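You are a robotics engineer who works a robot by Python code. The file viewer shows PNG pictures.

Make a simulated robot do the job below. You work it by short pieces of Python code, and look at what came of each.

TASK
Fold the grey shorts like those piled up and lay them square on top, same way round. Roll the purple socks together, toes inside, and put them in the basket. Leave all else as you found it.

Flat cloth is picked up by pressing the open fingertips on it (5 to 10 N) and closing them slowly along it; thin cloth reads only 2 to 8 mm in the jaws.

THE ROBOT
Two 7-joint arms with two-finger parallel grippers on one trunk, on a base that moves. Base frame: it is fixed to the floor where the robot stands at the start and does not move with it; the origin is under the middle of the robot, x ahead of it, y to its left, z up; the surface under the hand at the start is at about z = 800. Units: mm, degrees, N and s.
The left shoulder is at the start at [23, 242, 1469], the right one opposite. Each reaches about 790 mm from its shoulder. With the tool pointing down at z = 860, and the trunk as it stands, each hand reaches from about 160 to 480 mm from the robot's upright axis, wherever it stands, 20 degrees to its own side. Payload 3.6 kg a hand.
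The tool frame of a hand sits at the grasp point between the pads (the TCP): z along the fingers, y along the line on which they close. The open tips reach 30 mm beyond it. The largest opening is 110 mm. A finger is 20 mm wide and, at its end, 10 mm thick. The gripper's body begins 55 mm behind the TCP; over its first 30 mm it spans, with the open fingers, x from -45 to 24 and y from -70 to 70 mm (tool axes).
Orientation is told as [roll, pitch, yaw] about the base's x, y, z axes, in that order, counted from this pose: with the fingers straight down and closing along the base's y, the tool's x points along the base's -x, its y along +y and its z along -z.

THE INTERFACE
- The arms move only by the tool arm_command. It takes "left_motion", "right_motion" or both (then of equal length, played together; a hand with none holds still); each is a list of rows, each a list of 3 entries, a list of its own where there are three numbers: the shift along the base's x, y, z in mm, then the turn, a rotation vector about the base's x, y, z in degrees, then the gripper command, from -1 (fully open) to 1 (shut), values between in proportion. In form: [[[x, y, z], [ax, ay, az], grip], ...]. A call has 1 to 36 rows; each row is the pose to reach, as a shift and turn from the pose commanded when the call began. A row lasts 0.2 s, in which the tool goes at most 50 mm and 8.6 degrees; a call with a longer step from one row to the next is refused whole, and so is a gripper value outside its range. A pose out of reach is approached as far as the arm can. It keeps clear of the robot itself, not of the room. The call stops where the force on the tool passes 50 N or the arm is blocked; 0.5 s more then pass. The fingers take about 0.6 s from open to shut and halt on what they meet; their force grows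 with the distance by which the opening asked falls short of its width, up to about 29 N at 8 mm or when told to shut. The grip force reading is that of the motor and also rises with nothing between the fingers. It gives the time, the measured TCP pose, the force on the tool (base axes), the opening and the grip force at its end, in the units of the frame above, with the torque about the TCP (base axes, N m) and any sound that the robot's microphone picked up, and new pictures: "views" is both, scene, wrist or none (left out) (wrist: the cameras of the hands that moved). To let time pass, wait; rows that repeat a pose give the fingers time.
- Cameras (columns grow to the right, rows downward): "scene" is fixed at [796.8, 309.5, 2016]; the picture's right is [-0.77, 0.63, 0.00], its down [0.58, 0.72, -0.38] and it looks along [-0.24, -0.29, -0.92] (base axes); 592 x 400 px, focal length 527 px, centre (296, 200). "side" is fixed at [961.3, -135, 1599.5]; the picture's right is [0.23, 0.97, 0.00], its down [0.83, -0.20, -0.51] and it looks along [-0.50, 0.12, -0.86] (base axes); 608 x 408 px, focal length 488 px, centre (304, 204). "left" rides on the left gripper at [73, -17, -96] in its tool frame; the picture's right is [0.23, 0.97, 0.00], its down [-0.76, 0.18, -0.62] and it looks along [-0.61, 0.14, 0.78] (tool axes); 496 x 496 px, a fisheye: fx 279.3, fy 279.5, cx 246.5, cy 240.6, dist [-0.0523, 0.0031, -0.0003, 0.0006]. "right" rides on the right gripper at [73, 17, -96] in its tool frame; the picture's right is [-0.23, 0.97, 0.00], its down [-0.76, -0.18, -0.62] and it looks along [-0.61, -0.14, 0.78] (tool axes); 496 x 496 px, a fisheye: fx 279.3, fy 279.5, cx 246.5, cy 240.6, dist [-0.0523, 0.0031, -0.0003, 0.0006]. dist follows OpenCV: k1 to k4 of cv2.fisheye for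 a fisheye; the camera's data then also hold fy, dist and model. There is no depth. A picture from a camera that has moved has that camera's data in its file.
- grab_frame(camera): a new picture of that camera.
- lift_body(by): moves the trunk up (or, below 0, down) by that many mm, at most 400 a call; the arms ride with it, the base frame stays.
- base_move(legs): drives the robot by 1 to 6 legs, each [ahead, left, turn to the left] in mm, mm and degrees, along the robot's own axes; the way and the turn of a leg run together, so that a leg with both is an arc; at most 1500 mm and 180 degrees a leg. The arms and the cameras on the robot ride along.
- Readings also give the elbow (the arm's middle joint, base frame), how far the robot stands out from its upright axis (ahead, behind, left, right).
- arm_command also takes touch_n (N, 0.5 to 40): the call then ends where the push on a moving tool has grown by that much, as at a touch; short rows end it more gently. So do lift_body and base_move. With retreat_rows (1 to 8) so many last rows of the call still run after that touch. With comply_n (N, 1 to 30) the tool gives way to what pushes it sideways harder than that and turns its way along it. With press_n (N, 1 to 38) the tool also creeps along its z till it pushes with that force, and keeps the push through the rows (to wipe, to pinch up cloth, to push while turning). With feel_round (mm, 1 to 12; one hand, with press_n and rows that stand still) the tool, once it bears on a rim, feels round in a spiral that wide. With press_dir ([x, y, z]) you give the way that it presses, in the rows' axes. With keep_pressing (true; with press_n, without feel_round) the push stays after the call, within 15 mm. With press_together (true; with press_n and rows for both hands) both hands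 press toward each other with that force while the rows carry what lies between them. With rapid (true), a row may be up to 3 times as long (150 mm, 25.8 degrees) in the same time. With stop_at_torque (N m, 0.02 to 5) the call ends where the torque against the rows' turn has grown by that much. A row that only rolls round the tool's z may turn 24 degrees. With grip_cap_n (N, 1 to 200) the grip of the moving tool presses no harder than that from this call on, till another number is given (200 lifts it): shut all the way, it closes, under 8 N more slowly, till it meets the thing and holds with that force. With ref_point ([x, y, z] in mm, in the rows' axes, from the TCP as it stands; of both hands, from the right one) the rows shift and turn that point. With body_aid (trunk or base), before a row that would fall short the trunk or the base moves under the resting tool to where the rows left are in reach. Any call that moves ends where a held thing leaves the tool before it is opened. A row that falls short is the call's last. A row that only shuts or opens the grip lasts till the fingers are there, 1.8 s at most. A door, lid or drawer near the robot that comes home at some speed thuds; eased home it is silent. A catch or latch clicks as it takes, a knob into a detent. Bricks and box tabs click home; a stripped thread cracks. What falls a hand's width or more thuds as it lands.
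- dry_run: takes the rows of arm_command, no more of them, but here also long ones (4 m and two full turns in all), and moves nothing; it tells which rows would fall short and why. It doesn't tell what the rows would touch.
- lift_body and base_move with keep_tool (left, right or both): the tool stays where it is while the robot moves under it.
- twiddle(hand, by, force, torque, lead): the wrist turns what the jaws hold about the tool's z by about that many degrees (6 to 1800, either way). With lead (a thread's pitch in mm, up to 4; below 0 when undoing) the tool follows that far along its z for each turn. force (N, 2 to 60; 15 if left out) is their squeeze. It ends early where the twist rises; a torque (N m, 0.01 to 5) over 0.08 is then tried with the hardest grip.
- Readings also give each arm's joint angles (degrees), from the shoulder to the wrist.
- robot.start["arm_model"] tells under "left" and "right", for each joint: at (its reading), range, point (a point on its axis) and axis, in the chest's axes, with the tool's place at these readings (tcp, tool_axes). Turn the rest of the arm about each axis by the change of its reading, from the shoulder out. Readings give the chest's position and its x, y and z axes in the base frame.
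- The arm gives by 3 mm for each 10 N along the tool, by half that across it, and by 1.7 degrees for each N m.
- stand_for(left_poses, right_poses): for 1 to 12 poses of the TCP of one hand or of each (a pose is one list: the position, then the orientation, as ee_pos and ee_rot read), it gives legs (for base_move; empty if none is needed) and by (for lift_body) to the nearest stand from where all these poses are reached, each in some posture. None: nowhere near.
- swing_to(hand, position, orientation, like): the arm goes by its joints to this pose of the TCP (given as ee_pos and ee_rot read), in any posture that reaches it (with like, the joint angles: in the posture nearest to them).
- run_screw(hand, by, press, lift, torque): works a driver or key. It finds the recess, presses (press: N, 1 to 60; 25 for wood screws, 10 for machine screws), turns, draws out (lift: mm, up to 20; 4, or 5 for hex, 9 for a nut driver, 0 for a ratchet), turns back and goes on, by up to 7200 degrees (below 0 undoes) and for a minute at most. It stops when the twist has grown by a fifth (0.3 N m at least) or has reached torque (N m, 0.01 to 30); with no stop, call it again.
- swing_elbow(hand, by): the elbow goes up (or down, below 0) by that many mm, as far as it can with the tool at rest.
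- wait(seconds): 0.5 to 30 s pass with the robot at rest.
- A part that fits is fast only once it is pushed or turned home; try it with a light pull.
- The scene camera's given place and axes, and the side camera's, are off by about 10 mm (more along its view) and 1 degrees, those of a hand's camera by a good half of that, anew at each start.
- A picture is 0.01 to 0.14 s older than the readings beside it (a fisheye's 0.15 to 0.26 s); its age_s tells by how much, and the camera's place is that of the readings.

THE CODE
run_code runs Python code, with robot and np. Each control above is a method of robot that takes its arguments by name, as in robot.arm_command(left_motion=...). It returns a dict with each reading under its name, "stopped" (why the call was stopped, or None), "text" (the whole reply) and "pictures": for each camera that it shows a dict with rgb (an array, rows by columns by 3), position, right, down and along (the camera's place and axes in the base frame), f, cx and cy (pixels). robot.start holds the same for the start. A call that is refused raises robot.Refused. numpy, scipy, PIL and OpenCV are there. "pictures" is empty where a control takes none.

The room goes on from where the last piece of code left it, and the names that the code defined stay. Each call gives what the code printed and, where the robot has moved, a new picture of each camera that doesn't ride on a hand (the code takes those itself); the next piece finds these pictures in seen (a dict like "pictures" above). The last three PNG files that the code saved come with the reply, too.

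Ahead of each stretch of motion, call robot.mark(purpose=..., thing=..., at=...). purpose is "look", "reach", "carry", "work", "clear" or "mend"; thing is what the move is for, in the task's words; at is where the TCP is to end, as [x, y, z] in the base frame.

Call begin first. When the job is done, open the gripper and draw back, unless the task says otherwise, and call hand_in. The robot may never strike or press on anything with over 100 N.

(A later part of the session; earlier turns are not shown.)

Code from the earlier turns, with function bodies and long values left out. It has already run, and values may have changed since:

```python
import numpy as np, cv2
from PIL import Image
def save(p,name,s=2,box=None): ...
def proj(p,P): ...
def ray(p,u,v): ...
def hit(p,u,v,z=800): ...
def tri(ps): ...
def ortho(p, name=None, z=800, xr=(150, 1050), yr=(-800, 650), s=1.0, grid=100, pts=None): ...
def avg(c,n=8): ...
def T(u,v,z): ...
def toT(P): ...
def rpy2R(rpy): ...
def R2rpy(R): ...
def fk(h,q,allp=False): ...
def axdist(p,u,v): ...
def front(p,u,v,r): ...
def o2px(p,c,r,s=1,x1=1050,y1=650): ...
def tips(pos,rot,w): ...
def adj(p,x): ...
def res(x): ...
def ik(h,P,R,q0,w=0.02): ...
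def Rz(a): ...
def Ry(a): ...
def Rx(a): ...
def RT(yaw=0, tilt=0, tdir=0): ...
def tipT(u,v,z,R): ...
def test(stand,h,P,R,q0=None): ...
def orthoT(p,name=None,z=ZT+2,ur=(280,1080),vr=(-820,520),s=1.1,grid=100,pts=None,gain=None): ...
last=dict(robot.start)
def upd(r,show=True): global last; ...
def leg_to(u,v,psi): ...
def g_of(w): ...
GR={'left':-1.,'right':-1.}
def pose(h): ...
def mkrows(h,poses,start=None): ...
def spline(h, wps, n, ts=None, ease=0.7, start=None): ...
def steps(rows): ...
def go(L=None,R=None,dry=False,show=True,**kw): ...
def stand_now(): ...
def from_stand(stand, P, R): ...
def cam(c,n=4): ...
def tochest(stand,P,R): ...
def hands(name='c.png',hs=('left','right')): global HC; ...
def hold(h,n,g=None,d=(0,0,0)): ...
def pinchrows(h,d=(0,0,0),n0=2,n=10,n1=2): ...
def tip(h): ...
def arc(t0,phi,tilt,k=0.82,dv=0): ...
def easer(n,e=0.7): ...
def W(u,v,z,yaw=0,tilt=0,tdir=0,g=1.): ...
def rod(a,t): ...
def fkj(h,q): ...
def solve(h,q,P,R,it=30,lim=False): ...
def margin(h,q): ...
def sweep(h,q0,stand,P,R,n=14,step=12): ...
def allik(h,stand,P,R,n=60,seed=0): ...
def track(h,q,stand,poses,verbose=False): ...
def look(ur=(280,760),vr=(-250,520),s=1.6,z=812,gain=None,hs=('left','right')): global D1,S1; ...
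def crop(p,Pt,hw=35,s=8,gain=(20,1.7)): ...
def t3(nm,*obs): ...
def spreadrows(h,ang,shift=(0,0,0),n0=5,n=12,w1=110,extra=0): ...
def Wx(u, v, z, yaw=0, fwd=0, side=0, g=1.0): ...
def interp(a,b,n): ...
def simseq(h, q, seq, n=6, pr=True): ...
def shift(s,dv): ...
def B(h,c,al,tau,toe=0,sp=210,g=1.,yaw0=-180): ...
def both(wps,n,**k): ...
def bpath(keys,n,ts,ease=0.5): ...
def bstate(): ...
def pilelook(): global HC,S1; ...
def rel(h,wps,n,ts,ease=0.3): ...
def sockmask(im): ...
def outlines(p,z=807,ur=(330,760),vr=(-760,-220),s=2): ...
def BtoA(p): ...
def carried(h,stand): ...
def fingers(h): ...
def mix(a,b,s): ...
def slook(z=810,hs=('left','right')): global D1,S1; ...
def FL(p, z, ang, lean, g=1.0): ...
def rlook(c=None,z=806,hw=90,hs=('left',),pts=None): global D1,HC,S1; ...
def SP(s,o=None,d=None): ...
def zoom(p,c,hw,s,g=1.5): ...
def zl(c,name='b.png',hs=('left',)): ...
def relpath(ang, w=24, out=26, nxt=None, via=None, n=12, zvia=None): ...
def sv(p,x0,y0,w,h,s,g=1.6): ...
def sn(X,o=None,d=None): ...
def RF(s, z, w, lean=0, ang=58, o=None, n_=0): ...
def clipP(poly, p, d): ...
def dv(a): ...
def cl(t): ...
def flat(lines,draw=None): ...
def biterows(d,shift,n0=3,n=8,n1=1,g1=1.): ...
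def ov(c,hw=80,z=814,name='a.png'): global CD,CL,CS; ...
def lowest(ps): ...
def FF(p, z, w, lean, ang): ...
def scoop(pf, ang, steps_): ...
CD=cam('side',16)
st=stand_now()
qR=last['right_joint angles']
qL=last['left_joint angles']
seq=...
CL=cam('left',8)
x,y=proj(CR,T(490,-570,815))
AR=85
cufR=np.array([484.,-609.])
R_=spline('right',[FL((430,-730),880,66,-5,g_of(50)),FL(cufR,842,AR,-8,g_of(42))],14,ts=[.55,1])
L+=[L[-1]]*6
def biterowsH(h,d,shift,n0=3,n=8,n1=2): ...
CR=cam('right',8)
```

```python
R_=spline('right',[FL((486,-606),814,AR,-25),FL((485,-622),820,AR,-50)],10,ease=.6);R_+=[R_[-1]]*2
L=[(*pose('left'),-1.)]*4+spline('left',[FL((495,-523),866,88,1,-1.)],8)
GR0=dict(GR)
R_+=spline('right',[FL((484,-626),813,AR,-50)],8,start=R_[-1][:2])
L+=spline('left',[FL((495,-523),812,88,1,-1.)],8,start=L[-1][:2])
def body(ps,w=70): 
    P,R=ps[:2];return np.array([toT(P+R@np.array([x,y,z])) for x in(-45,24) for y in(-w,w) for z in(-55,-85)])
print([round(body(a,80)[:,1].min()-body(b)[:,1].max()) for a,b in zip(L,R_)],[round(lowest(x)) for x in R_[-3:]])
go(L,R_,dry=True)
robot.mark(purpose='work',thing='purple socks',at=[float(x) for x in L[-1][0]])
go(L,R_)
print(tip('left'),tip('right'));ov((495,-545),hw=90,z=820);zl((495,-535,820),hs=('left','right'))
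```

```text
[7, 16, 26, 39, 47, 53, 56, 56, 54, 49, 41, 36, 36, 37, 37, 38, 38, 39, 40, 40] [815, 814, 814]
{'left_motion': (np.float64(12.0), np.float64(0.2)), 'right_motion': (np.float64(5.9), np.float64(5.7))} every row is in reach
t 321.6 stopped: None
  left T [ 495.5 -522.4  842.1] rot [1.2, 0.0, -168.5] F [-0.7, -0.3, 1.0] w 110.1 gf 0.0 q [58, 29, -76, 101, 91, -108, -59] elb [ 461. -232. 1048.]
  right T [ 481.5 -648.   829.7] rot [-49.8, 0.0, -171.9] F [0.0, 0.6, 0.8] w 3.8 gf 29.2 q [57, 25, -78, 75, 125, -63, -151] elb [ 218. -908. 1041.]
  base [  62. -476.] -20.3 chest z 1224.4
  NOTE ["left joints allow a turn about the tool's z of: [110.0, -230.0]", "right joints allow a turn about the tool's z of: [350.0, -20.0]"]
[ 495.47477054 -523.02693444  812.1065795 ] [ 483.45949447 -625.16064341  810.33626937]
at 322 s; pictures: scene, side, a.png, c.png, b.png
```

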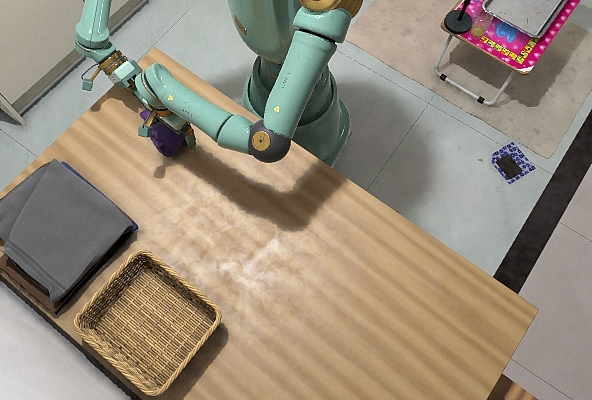

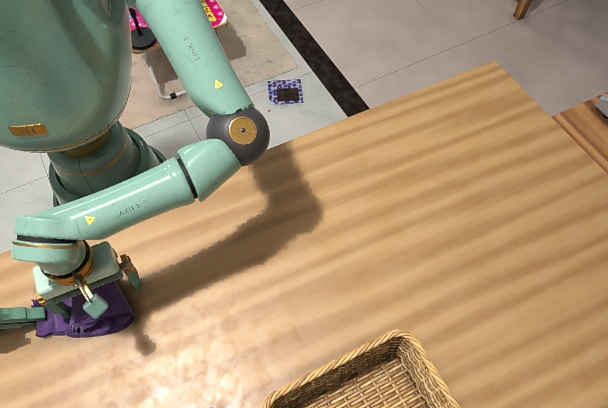

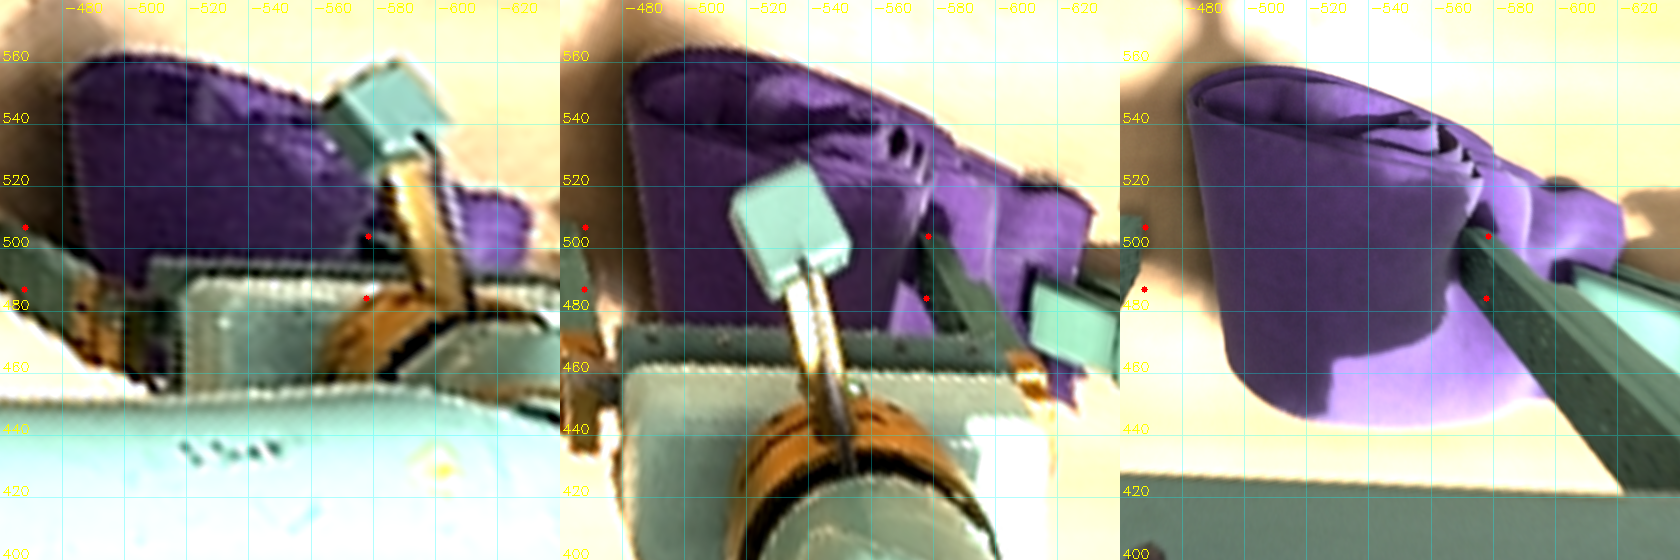

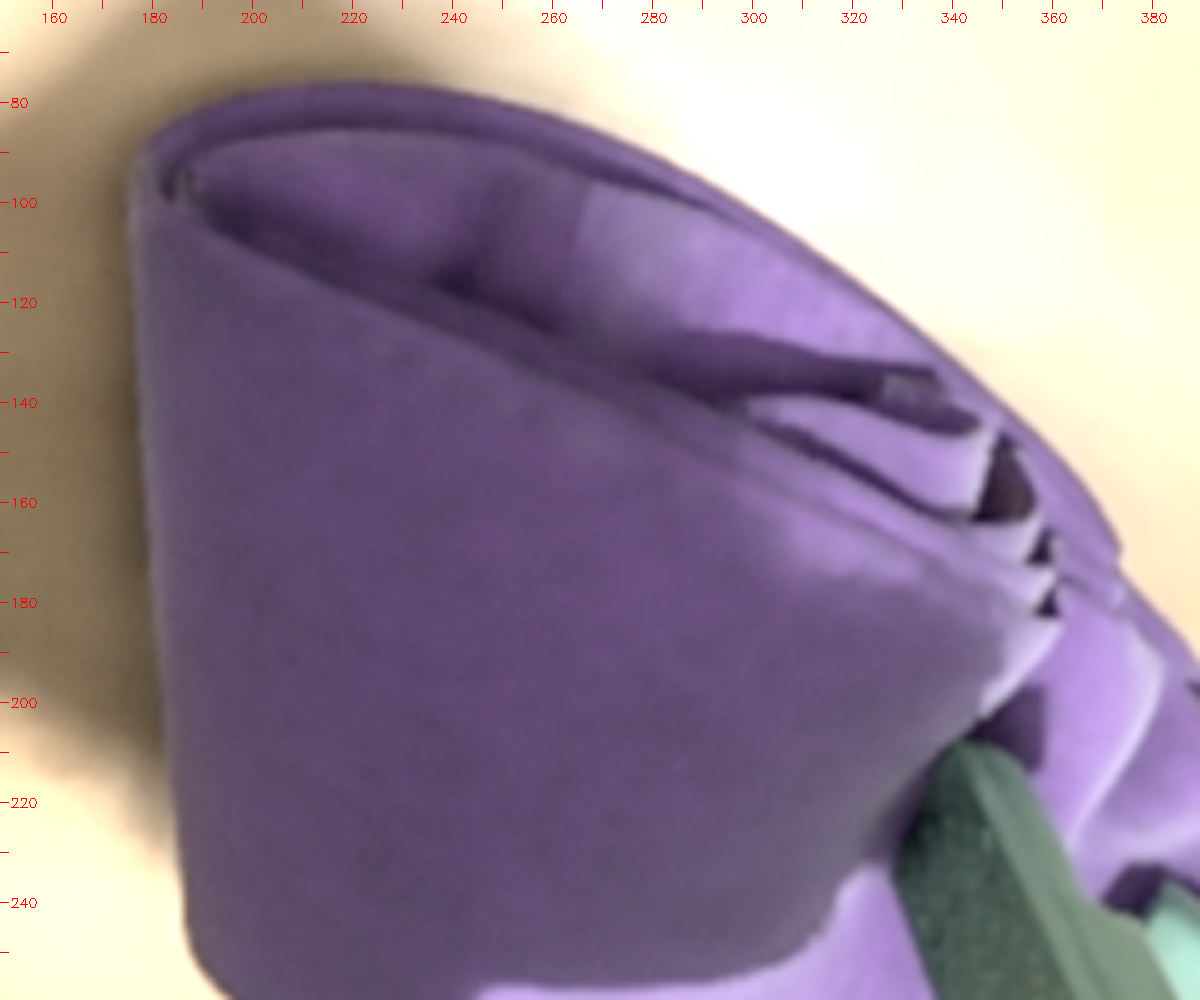

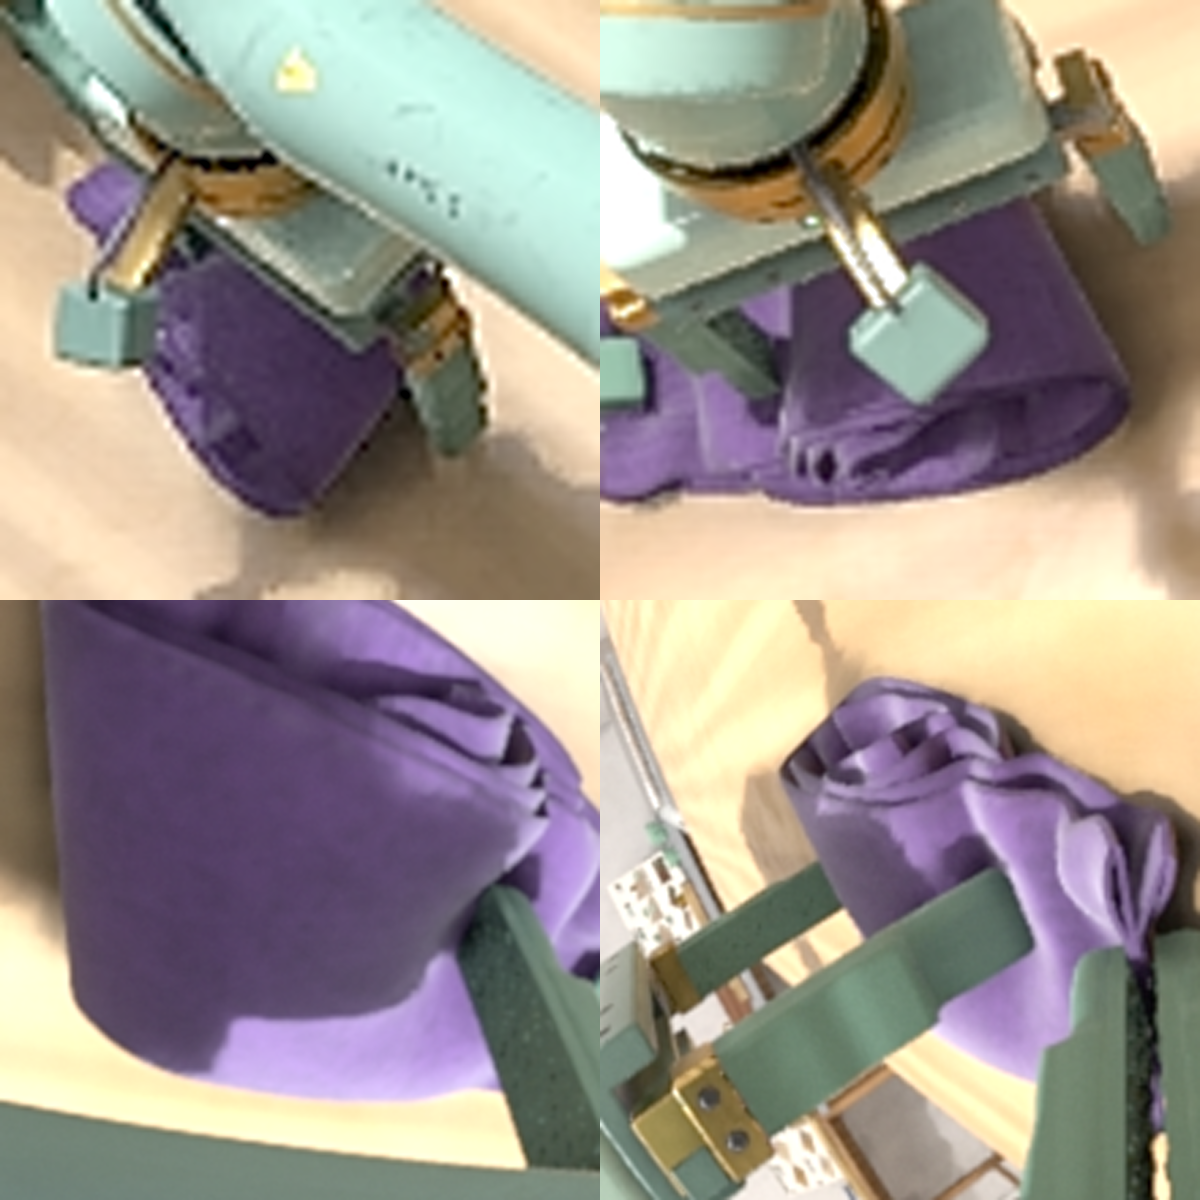

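```python
CR=cam('right',10);Image.fromarray(sv(CR,100,70,170,150,7,1.3)).save('a.png')
CL=cam('left',10);Image.fromarray(sv(CL,280,120,160,150,7,1.4)).save('b.png')
```

```text
at 322 s; pictures: a.png, b.png
```

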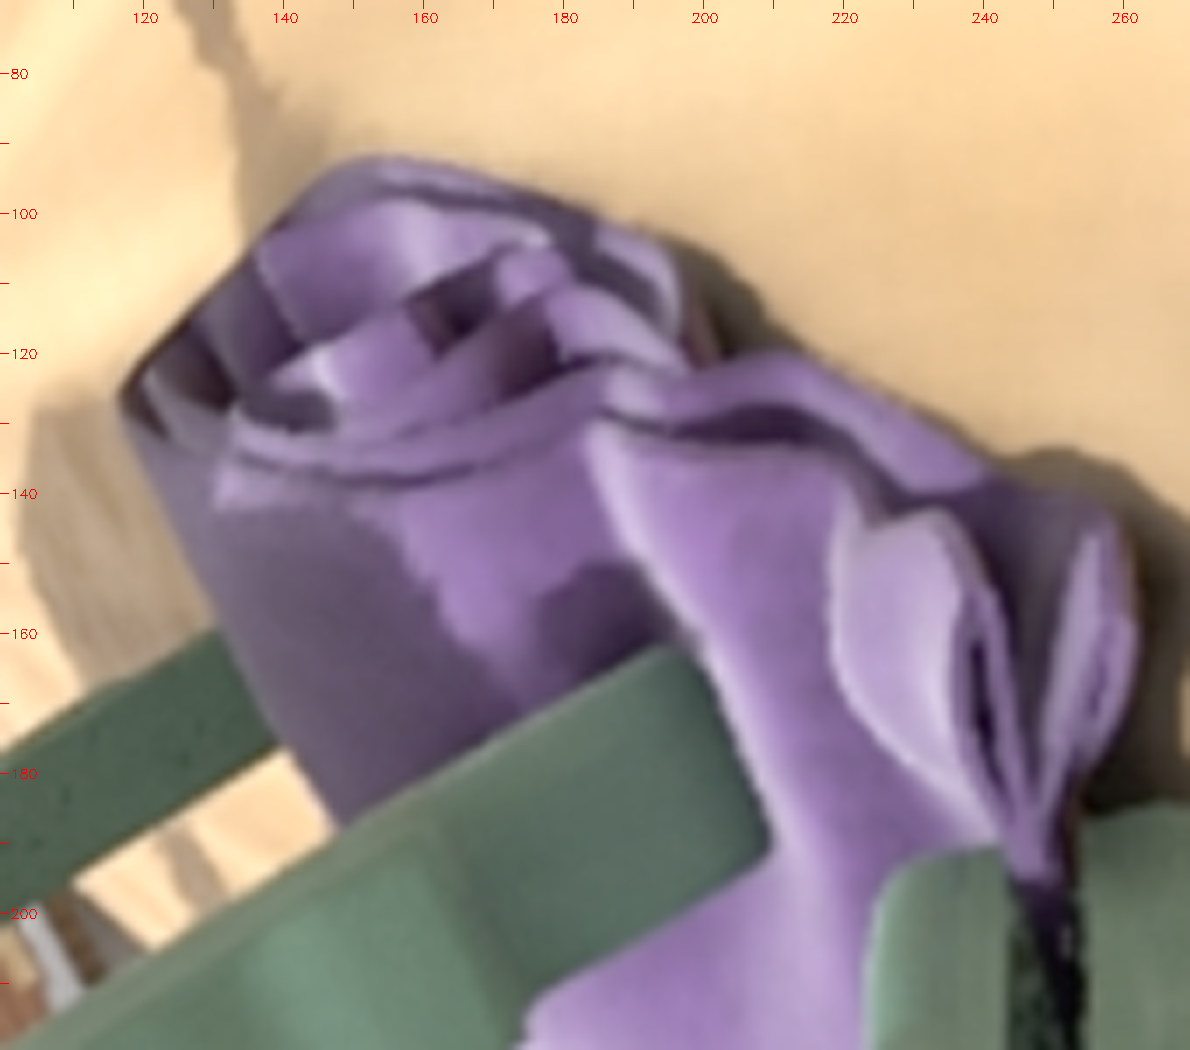

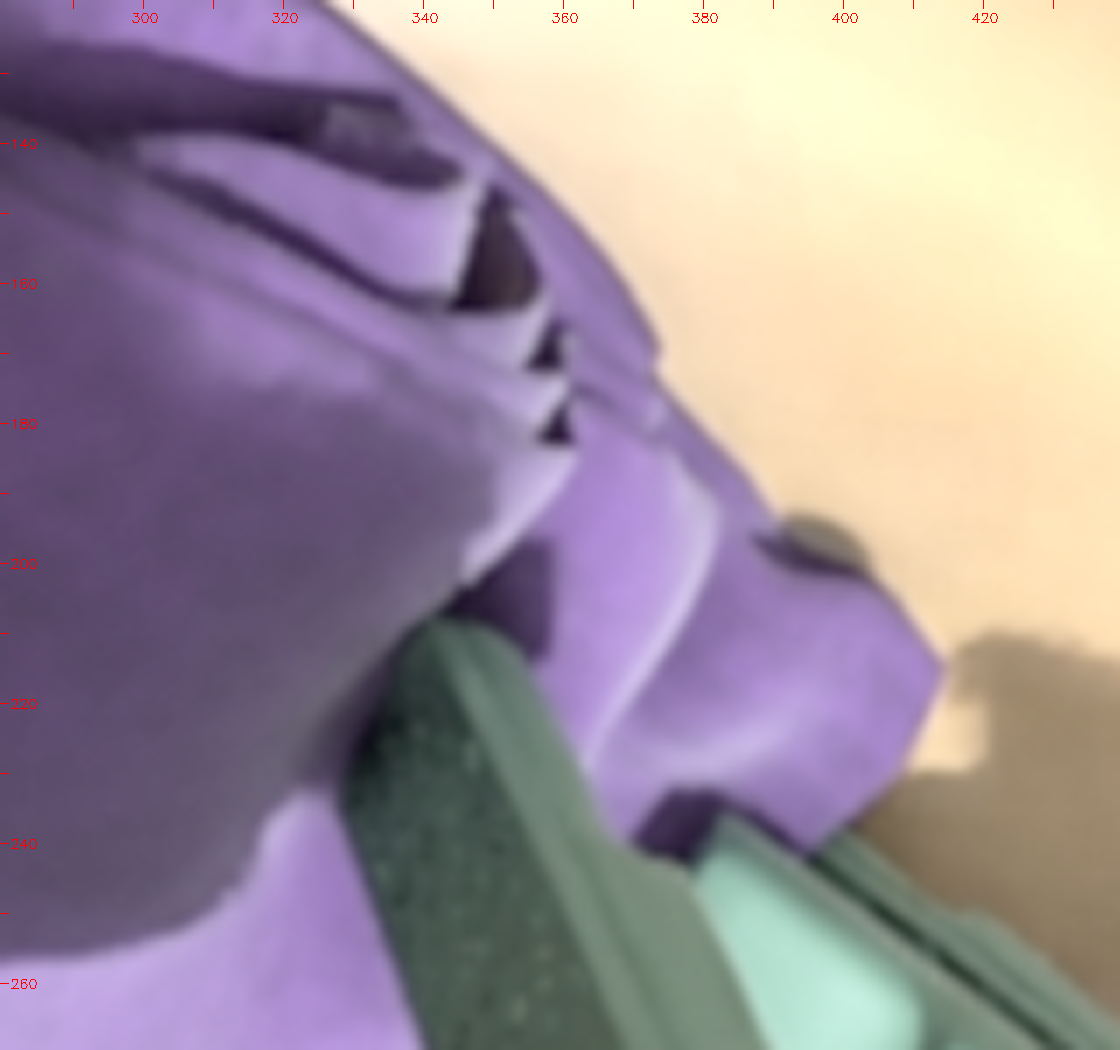

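```python
pr=tip('right')[:2]
R_=spline('right',[FL(pr-22*dv(85),813,84,-46)],6,ease=.4)
robot.mark(purpose='work',thing='purple socks',at=[float(x) for x in R_[-1][0]])
go(R=R_,touch_n=6)
def v2():
    global CL,CR,CD
    CR=cam('right',8);CL=cam('left',8);CD=cam('side',8)
    Image.fromarray(np.hstack([sv(CR,90,60,190,190,4,1.3),sv(CL,170,60,240,190,4,1.5)])).save('b.png')
v2();ov((495,-555),hw=90,z=822)
```

```text
t 323.4 stopped: None
  left T [ 495.3 -522.6  842. ] rot [1.1, 0.0, -168.5] F [-0.6, -1.2, 0.4] w 110.1 gf 0.2 q [58, 29, -76, 101, 91, -108, -59] elb [ 461. -232. 1048.]
  right T [ 479.4 -668.4  832.9] rot [-46.1, -0.3, -173.0] F [-0.1, 0.4, -0.3] w 3.8 gf 29.2 q [60, 28, -81, 77, 123, -62, -148] elb [ 216. -923. 1055.]
  base [  62. -476.] -20.3 chest z 1224.6
  NOTE ["right joints allow a turn about the tool's z of: [350.0, -30.0]"]
at 329 s; pictures: scene, side, b.png, a.png, c.png
```

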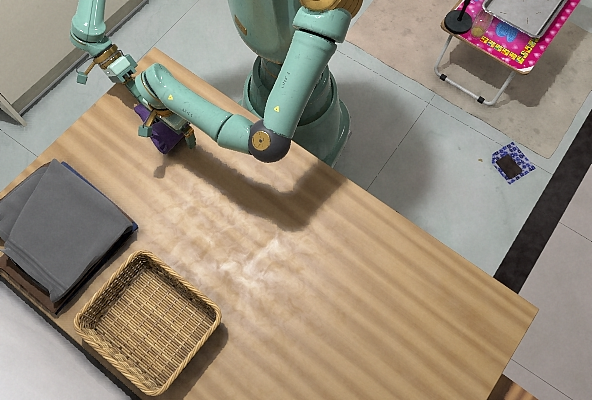

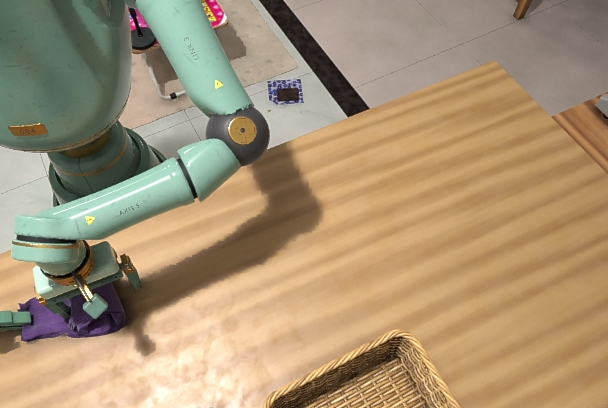

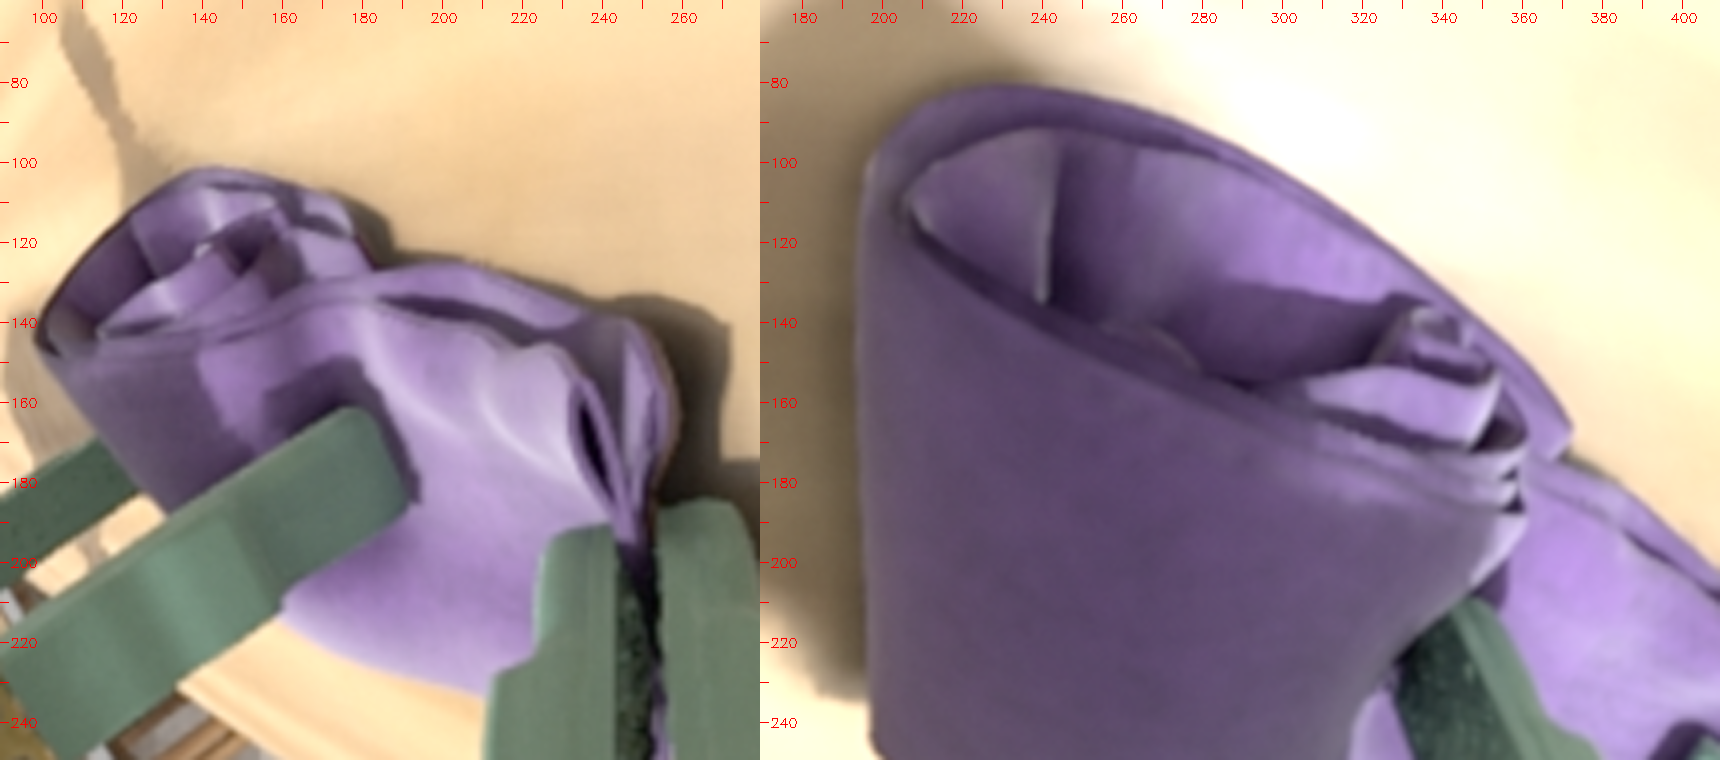

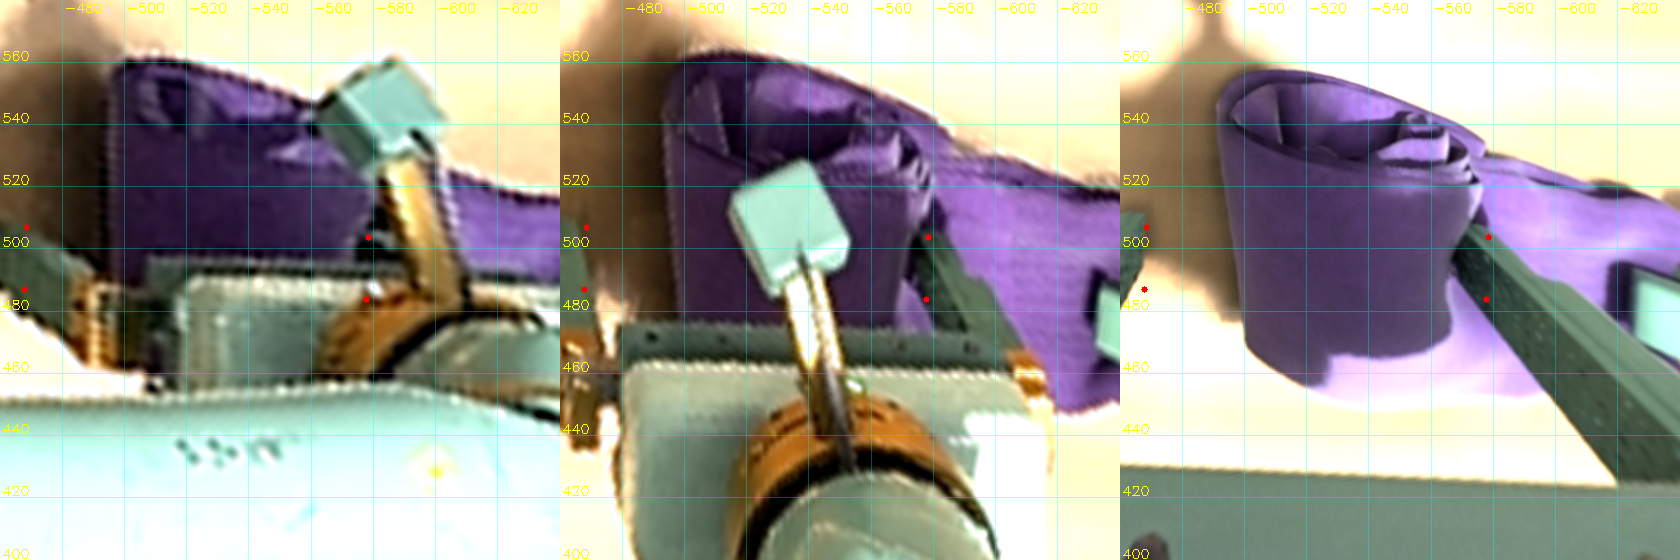

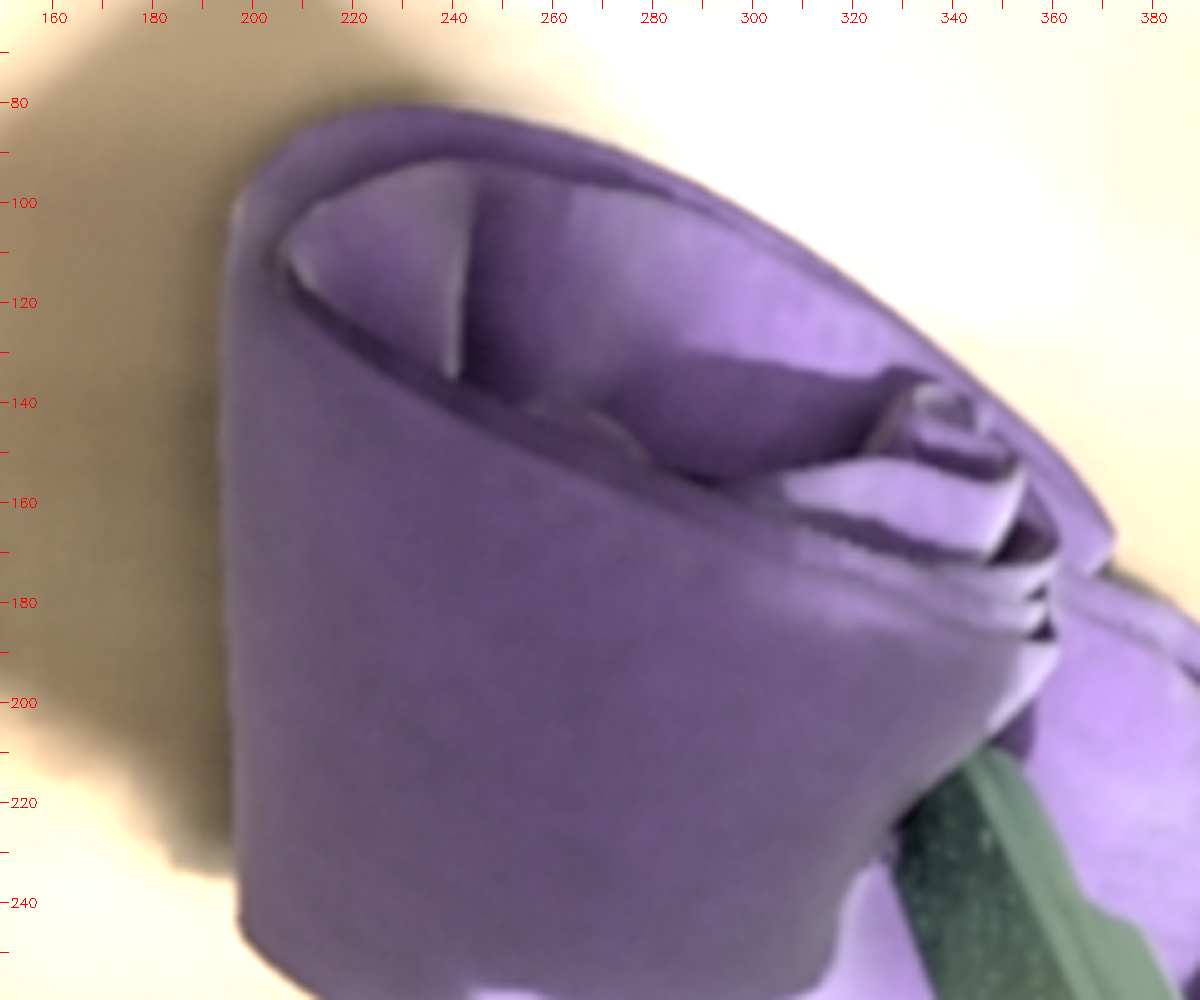

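```python
pr=tip('right')[:2]
R_=spline('right',[FL(pr-25*dv(84),813,83,-42)],7,ease=.4)
robot.mark(purpose='work',thing='purple socks',at=[float(x) for x in R_[-1][0]])
go(R=R_,touch_n=6)
v2();ov((495,-555),hw=90,z=824)
```

```text
t 330.4 stopped: None
  left T [ 495.3 -522.8  842.2] rot [1.2, 0.0, -168.5] F [-0.5, -1.6, 0.7] w 110.1 gf 0.1 q [58, 29, -76, 101, 91, -108, -59] elb [ 461. -232. 1048.]
  right T [ 476.2 -691.7  836. ] rot [-42.0, -0.1, -173.6] F [0.0, 1.1, -0.4] w 3.8 gf 29.2 q [62, 31, -82, 80, 121, -63, -144] elb [ 211. -935. 1066.]
  base [  62. -476.] -20.3 chest z 1224.6
  NOTE ["right joints allow a turn about the tool's z of: [350.0, -30.0]"]
at 331 s; pictures: scene, side, b.png, a.png, c.png
```

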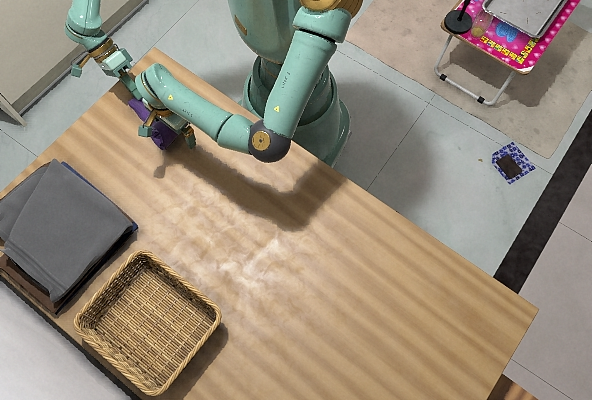

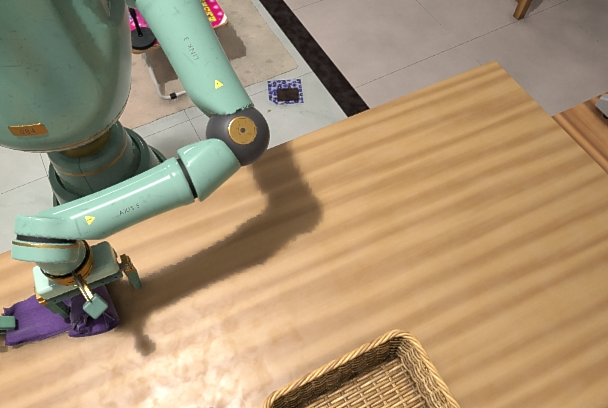

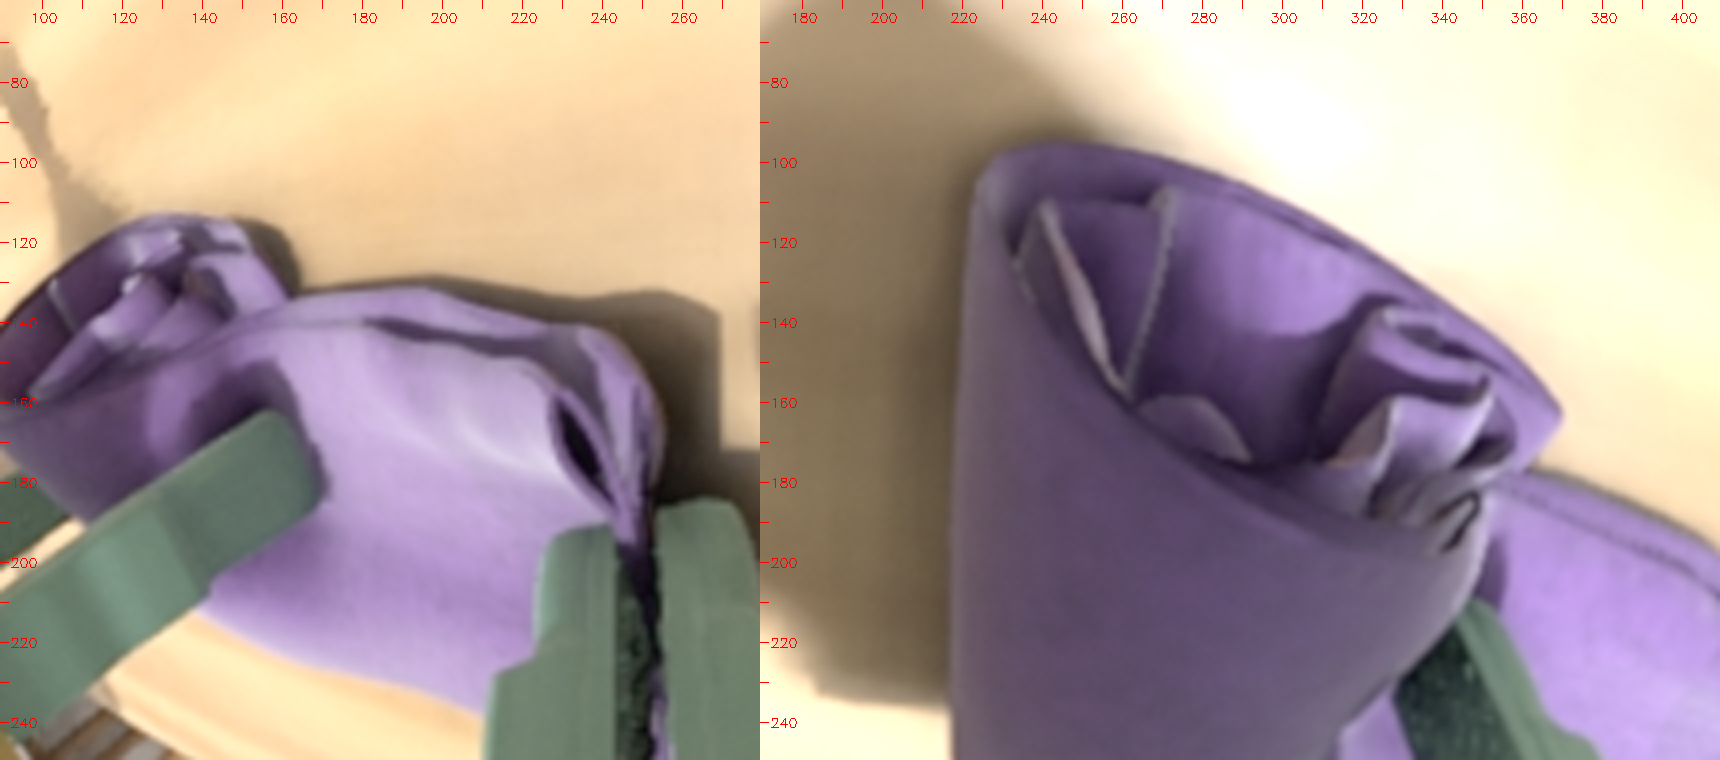

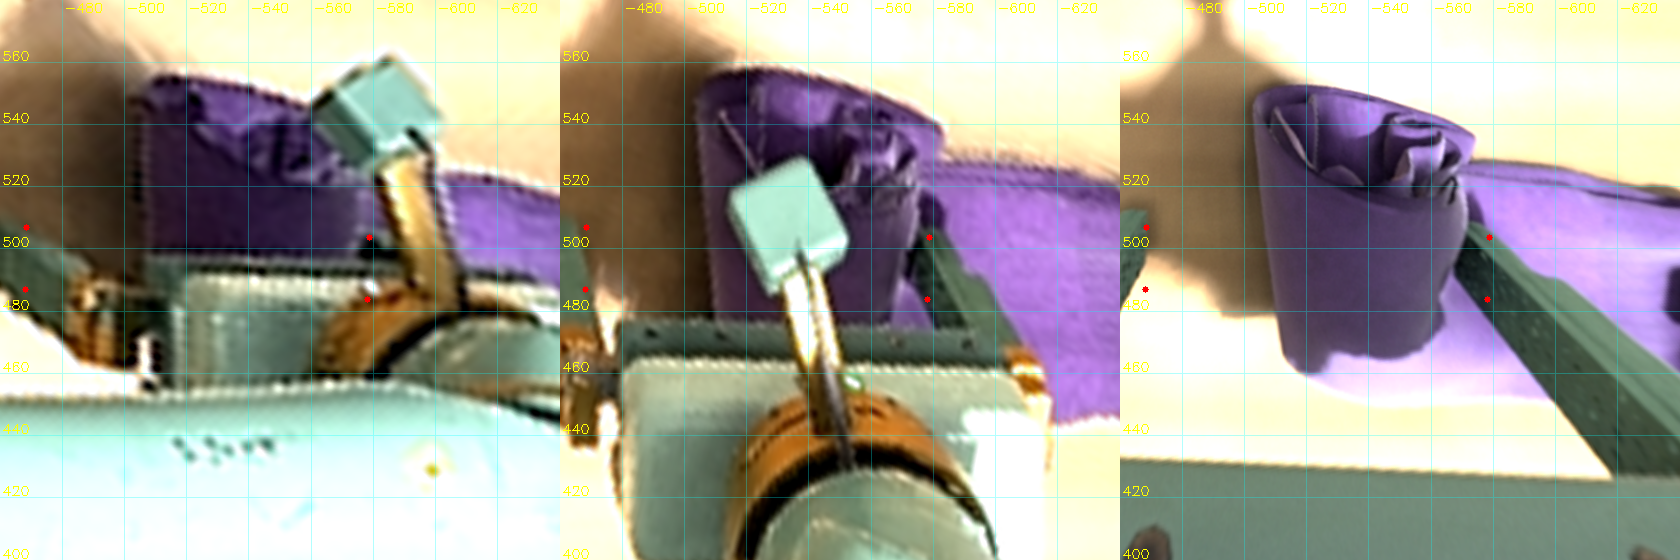

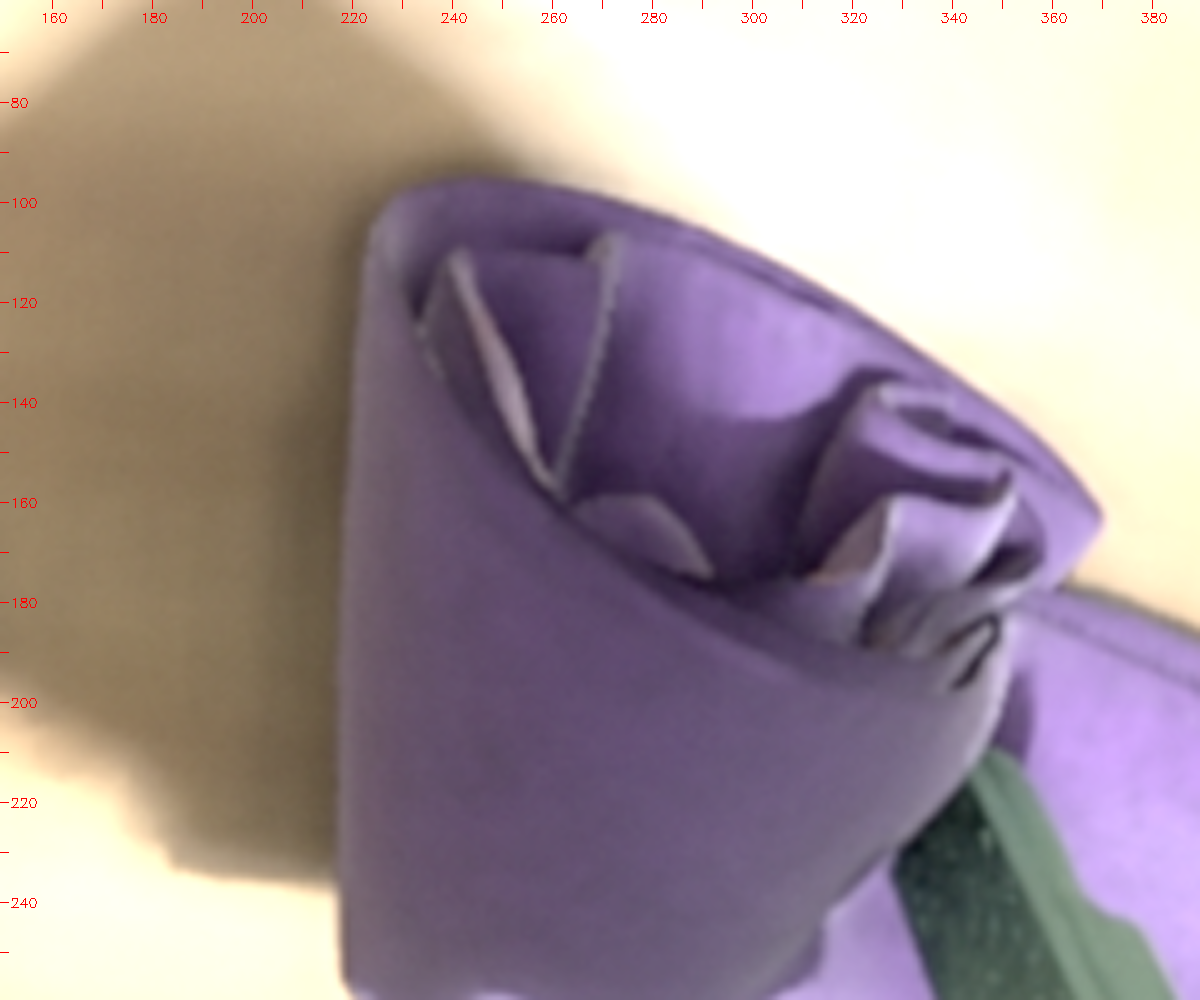

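```python
P,R=pose('left');dl=dv(88)
L=[(P+T(*(-dl*(110-w)/2),0),R,g_of(w)) for w in(100,88,76,66,57,49,43,38,38)]
robot.mark(purpose='reach',thing='purple socks',at=[float(x) for x in L[-1][0]])
go(L)
v2();ov((495,-570),hw=90,z=826)
```

```text
t 332.7 stopped: None
  left T [ 494.  -557.7  842.6] rot [1.3, 0.0, -168.5] F [-0.1, 0.2, 1.1] w 36.8 gf 0.7 q [59, 23, -77, 96, 91, -108, -58] elb [ 462. -265. 1046.]
  right T [ 476.3 -691.9  836. ] rot [-41.9, -0.1, -173.6] F [0.0, -0.1, -0.4] w 3.8 gf 29.5 q [62, 31, -82, 80, 121, -64, -144] elb [ 211. -935. 1066.]
  base [  62. -476.] -20.3 chest z 1224.6
  NOTE ["left joints allow a turn about the tool's z of: [110.0, -230.0]"]
at 333 s; pictures: scene, side, b.png, a.png, c.png
```

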